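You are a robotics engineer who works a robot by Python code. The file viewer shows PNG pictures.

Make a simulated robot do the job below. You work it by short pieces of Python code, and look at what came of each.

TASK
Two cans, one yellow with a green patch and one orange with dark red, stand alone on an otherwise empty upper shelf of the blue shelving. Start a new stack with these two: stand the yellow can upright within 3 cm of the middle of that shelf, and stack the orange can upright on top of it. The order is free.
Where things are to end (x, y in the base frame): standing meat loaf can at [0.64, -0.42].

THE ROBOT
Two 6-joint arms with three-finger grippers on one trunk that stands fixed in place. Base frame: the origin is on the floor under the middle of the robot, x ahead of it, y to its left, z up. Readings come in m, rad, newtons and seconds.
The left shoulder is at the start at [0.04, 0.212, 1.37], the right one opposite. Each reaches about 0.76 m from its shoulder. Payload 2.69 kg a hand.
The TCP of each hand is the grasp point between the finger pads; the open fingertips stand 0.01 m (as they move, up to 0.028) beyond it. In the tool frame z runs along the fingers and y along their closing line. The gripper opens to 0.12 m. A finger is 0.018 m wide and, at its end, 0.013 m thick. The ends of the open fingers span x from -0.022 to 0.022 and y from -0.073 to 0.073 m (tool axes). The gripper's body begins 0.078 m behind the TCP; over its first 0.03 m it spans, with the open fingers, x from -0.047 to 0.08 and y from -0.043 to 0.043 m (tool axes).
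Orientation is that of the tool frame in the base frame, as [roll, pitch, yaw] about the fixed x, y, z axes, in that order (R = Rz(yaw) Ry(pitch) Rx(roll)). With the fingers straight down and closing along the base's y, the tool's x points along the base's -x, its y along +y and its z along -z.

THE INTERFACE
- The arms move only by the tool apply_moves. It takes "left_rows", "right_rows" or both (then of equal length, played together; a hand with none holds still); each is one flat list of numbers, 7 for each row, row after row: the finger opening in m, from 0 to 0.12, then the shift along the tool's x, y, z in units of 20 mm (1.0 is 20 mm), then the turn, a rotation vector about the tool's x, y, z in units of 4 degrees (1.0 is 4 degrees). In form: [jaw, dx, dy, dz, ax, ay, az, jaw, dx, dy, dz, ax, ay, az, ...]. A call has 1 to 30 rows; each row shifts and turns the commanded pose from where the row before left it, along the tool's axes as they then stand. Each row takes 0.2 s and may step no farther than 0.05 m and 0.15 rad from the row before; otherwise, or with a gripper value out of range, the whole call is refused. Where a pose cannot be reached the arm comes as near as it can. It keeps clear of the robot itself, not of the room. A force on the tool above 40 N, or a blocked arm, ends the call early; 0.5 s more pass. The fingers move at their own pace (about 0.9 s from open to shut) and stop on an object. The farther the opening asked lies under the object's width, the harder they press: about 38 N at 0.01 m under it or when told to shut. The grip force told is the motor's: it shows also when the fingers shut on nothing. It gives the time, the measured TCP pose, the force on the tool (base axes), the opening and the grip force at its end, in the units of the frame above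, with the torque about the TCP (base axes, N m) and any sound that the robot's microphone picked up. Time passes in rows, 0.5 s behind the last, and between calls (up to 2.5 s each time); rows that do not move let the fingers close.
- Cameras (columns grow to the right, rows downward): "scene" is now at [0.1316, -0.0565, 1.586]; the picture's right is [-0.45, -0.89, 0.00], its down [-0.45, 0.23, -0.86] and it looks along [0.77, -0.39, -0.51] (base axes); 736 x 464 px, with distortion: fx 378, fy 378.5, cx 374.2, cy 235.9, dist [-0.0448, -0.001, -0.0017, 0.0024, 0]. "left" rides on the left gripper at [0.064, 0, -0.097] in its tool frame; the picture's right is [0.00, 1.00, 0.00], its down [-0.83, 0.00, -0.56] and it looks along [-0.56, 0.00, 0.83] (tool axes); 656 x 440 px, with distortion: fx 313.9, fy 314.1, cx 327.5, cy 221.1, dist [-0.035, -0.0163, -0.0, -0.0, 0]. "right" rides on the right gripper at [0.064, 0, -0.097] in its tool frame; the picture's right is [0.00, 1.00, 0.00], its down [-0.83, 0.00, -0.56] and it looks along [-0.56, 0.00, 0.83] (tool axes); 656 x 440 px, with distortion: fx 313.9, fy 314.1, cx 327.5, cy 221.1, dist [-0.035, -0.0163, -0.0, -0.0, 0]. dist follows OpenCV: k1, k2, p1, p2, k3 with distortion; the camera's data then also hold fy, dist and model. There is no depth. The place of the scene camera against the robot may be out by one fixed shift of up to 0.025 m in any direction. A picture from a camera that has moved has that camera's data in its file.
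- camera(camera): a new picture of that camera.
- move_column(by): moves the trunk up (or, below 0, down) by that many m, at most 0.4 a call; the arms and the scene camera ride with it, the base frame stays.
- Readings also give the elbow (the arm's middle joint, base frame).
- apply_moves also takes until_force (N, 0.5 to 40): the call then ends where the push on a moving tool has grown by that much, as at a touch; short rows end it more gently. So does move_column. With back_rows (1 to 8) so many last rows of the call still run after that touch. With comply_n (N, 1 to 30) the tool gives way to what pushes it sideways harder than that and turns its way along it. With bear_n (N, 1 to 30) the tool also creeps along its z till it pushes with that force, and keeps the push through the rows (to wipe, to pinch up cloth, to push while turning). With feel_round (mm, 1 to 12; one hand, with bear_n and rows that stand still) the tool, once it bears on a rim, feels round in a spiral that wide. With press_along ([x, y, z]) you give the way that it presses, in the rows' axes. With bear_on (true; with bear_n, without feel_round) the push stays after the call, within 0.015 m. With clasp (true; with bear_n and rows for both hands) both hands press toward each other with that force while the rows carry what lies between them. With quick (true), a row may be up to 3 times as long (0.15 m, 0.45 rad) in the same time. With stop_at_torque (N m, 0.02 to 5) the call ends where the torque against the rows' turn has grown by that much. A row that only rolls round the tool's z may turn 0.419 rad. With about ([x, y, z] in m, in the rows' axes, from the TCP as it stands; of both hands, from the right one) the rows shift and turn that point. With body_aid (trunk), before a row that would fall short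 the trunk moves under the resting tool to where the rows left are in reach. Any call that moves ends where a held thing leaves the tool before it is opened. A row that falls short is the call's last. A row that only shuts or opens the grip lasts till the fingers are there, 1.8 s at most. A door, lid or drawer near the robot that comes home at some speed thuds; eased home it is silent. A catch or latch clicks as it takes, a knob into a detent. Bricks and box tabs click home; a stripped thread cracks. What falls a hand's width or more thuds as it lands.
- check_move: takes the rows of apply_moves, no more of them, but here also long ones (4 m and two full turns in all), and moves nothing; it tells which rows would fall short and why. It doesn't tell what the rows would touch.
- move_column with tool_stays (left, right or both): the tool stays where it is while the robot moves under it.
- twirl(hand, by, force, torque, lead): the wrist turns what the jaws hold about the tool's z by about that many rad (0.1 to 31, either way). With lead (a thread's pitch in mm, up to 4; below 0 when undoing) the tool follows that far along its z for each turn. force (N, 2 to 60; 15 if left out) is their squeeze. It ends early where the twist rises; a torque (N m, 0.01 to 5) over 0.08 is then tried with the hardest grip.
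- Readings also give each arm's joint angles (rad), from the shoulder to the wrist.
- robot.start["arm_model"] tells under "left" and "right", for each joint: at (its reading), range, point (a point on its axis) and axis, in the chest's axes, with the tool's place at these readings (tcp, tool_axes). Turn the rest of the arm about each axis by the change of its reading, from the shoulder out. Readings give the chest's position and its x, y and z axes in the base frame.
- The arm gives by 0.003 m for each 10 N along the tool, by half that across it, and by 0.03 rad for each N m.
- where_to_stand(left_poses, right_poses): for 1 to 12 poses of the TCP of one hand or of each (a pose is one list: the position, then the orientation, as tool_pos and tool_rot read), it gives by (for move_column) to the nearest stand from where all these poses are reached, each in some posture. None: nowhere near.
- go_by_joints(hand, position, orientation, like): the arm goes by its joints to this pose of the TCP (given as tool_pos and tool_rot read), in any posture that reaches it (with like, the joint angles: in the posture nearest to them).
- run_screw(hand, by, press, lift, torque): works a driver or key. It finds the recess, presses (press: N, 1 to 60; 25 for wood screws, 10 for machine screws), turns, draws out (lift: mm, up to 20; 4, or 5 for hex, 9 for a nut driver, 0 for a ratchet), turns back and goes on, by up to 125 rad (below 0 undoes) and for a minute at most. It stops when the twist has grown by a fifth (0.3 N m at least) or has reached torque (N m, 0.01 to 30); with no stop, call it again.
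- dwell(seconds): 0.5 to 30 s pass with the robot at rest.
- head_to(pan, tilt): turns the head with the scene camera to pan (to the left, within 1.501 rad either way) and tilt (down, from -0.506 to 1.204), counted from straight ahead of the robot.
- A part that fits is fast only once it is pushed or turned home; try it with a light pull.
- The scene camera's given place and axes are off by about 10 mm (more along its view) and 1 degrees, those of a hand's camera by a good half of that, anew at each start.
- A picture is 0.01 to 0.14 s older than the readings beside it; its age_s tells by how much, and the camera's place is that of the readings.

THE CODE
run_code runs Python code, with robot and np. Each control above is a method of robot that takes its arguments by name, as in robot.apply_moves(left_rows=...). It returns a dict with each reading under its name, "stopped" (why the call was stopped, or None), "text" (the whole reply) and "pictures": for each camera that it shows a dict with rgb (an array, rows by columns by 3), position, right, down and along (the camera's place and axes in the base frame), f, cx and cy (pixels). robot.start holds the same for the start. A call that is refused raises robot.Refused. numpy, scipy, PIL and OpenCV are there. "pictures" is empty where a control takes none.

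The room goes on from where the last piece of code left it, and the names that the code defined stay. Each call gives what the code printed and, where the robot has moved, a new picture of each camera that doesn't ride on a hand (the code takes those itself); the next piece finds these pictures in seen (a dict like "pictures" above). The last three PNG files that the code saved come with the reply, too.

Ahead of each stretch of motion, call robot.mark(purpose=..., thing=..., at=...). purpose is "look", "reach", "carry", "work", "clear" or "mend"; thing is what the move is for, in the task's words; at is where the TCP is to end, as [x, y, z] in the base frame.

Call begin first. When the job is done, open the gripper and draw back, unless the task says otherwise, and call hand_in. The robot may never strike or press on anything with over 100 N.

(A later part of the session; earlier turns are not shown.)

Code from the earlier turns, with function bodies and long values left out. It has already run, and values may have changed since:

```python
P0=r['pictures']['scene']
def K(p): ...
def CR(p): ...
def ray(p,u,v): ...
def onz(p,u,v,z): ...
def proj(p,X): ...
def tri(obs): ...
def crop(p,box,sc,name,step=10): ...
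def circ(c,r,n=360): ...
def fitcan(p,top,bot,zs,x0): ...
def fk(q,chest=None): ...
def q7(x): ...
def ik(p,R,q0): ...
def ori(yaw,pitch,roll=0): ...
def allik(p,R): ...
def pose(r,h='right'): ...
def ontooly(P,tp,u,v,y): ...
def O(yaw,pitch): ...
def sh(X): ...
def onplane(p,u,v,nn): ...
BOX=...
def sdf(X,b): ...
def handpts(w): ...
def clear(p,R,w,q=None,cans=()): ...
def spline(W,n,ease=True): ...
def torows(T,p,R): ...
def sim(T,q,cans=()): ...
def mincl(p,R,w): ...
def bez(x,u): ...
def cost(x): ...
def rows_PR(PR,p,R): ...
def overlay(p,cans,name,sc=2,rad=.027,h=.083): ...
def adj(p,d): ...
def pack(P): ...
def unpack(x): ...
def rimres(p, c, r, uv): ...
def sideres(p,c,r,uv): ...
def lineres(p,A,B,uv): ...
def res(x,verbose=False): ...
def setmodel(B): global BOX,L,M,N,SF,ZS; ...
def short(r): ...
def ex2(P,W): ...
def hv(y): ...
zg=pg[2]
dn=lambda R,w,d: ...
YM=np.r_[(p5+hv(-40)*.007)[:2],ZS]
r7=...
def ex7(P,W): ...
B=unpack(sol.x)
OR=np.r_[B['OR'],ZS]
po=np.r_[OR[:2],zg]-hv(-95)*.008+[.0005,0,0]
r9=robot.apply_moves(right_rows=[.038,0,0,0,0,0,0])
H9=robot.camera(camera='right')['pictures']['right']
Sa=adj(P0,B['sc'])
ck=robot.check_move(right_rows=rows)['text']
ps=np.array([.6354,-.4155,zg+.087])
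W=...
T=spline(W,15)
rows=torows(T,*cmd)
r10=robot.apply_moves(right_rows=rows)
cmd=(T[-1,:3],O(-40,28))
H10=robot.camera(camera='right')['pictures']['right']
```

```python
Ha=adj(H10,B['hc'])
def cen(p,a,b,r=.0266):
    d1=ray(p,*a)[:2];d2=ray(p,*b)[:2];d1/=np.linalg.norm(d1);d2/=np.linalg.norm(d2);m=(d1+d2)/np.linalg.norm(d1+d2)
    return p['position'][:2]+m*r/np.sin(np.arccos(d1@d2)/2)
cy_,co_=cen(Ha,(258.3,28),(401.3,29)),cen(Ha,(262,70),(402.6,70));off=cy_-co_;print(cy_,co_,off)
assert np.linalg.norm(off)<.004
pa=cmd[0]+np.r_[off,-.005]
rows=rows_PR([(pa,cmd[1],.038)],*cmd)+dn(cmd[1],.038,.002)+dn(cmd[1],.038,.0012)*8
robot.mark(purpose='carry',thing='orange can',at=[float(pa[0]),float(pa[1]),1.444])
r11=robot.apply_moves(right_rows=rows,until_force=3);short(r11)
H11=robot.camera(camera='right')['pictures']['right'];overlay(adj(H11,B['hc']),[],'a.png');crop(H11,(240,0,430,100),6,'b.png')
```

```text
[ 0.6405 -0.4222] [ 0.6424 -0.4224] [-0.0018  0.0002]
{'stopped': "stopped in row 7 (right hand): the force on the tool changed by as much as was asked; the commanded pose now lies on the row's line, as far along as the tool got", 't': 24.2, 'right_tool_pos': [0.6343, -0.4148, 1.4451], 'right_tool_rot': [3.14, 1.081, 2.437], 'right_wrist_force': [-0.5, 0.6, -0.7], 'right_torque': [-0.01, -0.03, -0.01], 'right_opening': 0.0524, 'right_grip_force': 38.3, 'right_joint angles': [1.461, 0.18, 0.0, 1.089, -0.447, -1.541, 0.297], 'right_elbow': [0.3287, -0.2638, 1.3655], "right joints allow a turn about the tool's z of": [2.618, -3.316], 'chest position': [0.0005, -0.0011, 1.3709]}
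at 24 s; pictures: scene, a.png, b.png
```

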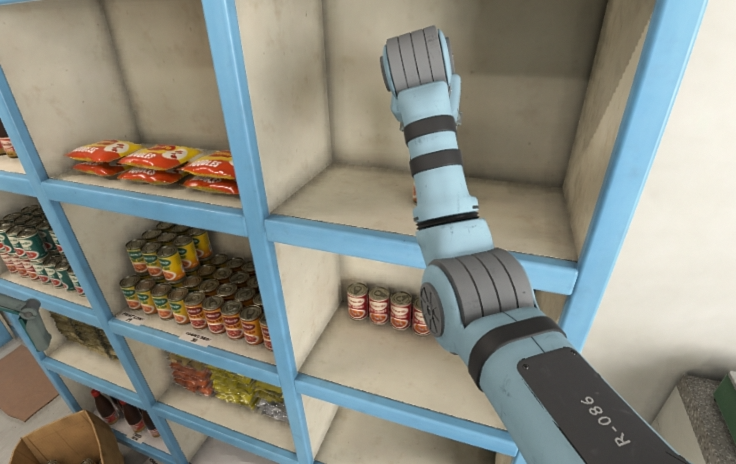

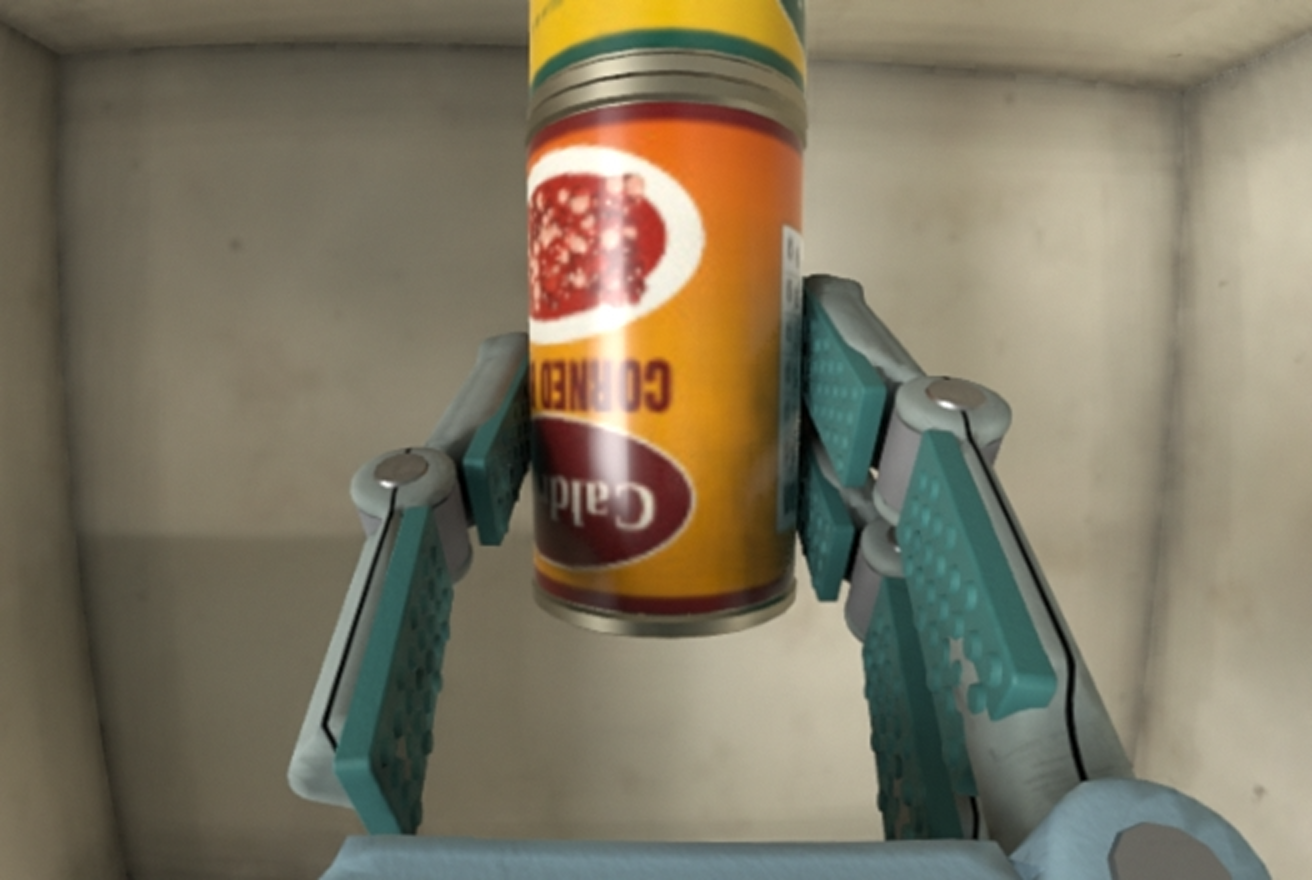

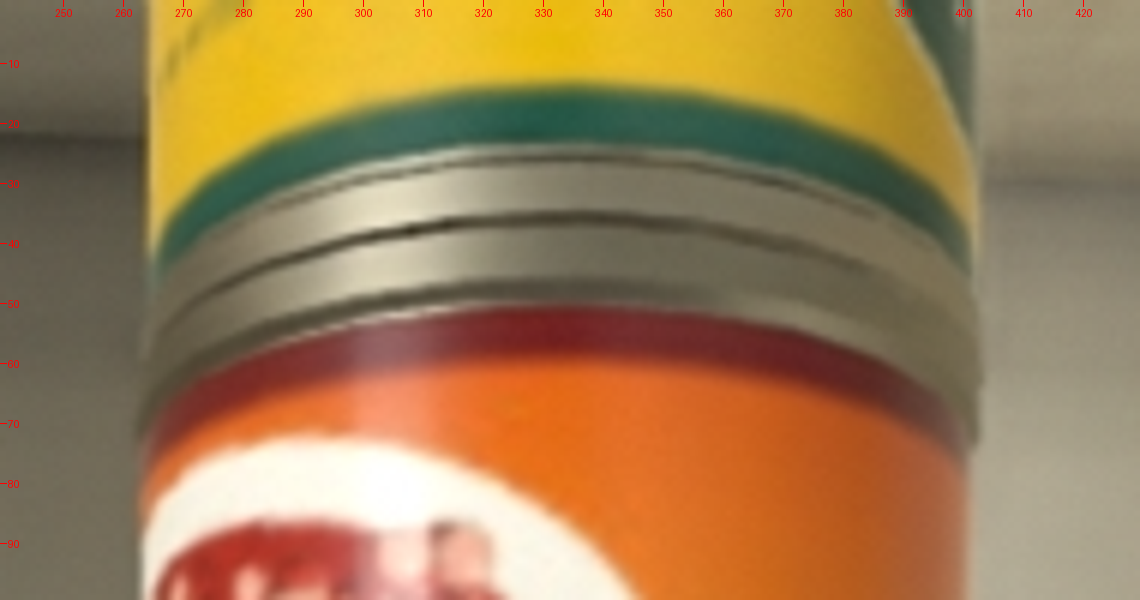

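```python
p11,_=pose(r11);cmd=(np.r_[pa[:2],p11[2]],cmd[1]);pc=cmd[0]
W=[[*pc,-40,28,.085],[*(pc-hv(-40)*.06+[0,0,.003]),-40,26,.085],[*(pc-hv(-40)*.175+[0,0,.003]),-40,12,.085]]
T=spline(W,8);q=sim(T,r11['right_joint angles'],[YM,YM+[0,0,.088]]);rows=torows(T,*cmd);ck=robot.check_move(right_rows=rows)['text'];print(ck)
if 'every row' in ck:
    robot.mark(purpose='clear',thing='orange can',at=[float(x) for x in T[-1,:3]])
    r=robot.apply_moves(right_rows=[.085,0,0,0,0,0,0]);short(r)
    if r['right_opening']>.08:
        r12=robot.apply_moves(right_rows=rows);print(r12['text'])
        H12=robot.camera(camera='right')['pictures']['right'];overlay(adj(H12,B['hc']),[np.array([.64,-.42,ZS]),np.array([.64,-.42,ZS+.0875])],'a.png',rad=B['r'][0],h=.0875)
```

```text
[  0.622  -0.406   1.446 -40.     27.809   0.085] [ 1.43  0.17  1.18 -0.45 -1.6   0.28] 0.0 {'top': 0.041, 'can0': 0.036, 'can1': 0.016}
[  0.606  -0.392   1.447 -40.     27.134   0.085] [ 1.38  0.14  1.32 -0.48 -1.67  0.25] 0.0 {'can0': 0.043, 'can1': 0.017}
[  0.587  -0.376   1.448 -40.     25.978   0.085] [ 1.33  0.11  1.47 -0.53 -1.75  0.21] 0.0 {'can1': 0.03}
[  0.567  -0.359   1.448 -40.     24.099   0.085] [ 1.28  0.05  1.62 -0.59 -1.8   0.16] 0.0 {}
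[  0.546  -0.342   1.448 -40.     21.25    0.085] [ 1.22 -0.01  1.77 -0.68 -1.82  0.1 ] 0.0 {}
[  0.527  -0.326   1.448 -40.     17.865   0.085] [ 1.16 -0.09  1.9  -0.77 -1.8   0.03] 0.0 {}
[  0.511  -0.312   1.448 -40.     14.558   0.085] [ 1.11 -0.17  2.   -0.86 -1.75 -0.03] 0.0 {}
[  0.5    -0.303   1.448 -40.     12.      0.085] [ 1.06 -0.24  2.07 -0.92 -1.69 -0.07] 0.0 {}
every row is in reach
{'stopped': None, 't': 25.0, 'right_tool_pos': [0.6347, -0.4149, 1.4449], 'right_tool_rot': [-3.141, 1.081, 2.437], 'right_wrist_force': [-0.2, 1.0, -0.8], 'right_mean force': [0.0, -0.02, -0.21], 'right_torque': [0.02, 0.0, 0.0], 'right_opening': 0.0852, 'right_grip_force': 0.2, 'right_joint angles': [1.463, 0.18, 0.0, 1.082, -0.447, -1.536, 0.298], 'right_elbow': [0.3285, -0.2665, 1.369], "right joints allow a turn about the tool's z of": [2.618, -3.316], 'chest position': [-0.0, -0.0008, 1.371]}
t: 27.2
left_tool_pos: [0.5542, 0.2115, 1.2943]
left_tool_rot: [3.14, -0.003, 3.139]
left_wrist_force: [-0.3, 0.6, 0.3]
left_torque: [0.02, 0.0, -0.01]
left_opening: 0.1201
left_grip_force: 0.0
left_joint angles: [1.822, 0.0, 0.0, 0.054, 0.0, -1.878, 0.0]
left_elbow: [0.3173, 0.2111, 1.4715]
right_tool_pos: [0.4981, -0.3036, 1.4479]
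right_tool_rot: [-3.124, 1.364, 2.457]
right_wrist_force: [0.4, -0.8, -1.0]
right_torque: [0.01, -0.01, 0.01]
right_opening: 0.0852
right_grip_force: 0.0
right_joint angles: [1.065, -0.243, 0.0, 2.07, -0.927, -1.688, -0.079]
right_elbow: [0.2997, -0.1423, 1.258]
right joints allow a turn about the tool's z of: [2.967, -2.793]
trunk travel left (down, up): [-0.497, 0.0]
chest position: [-0.0, -0.0008, 1.371]
chest axes: [[1.0, 0.0, -0.0003], [0.0, 1.0, 0.0001], [0.0003, -0.0001, 1.0]]
head pan, tilt: [-0.469, 0.536]
at 27 s; pictures: scene, a.png
```

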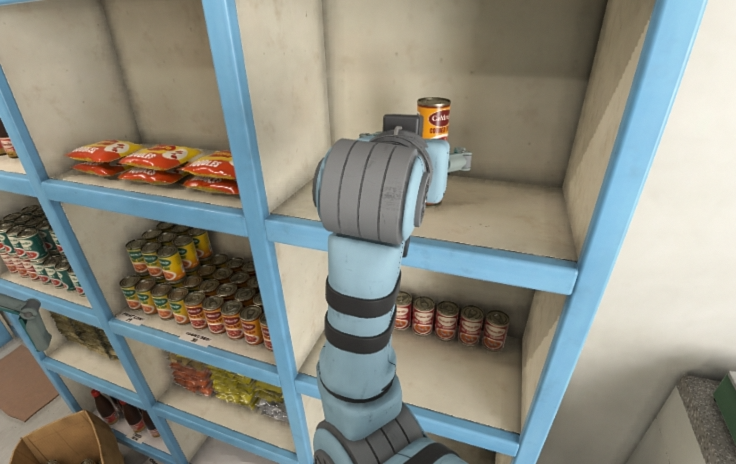

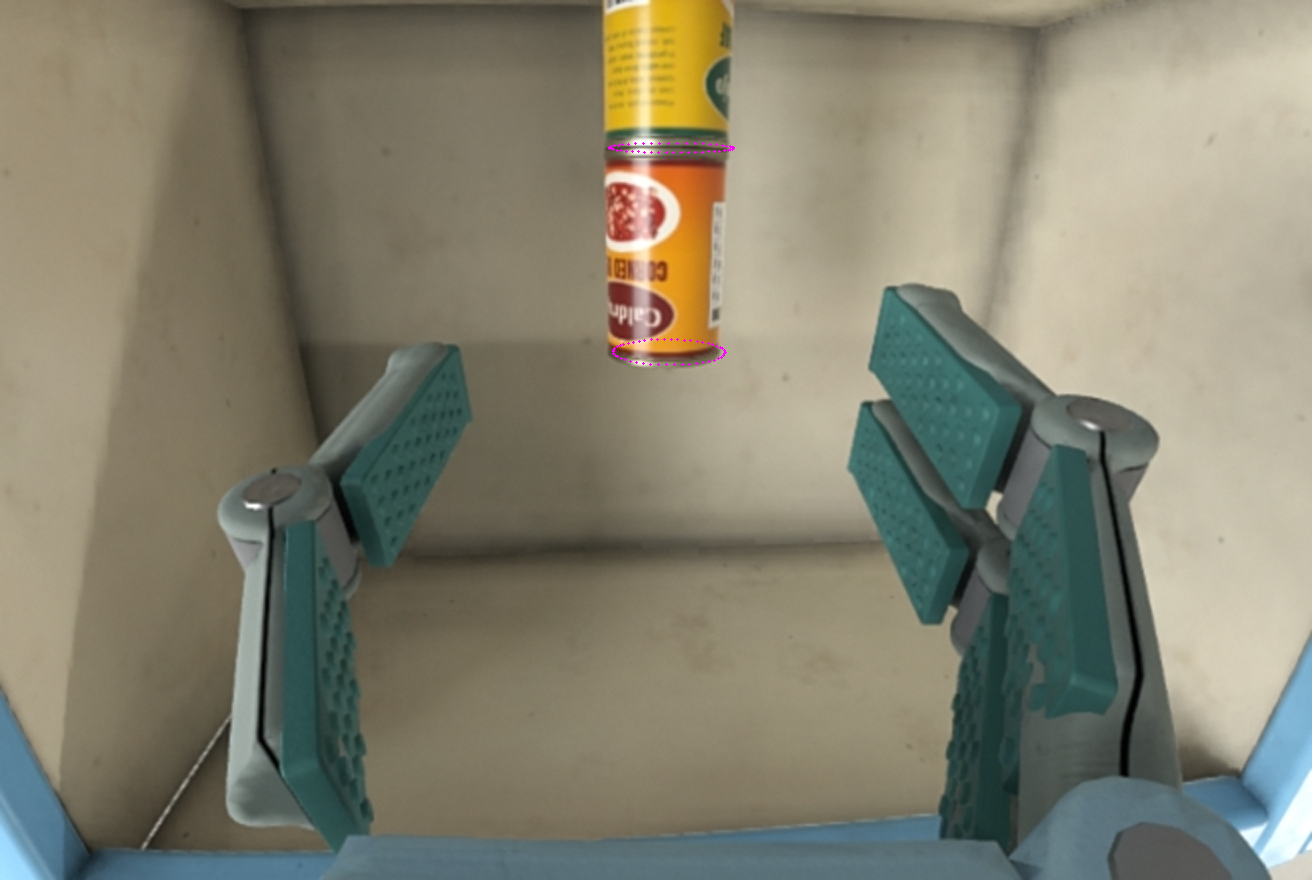

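Request:
hand_in()

```text
Handed in.
```

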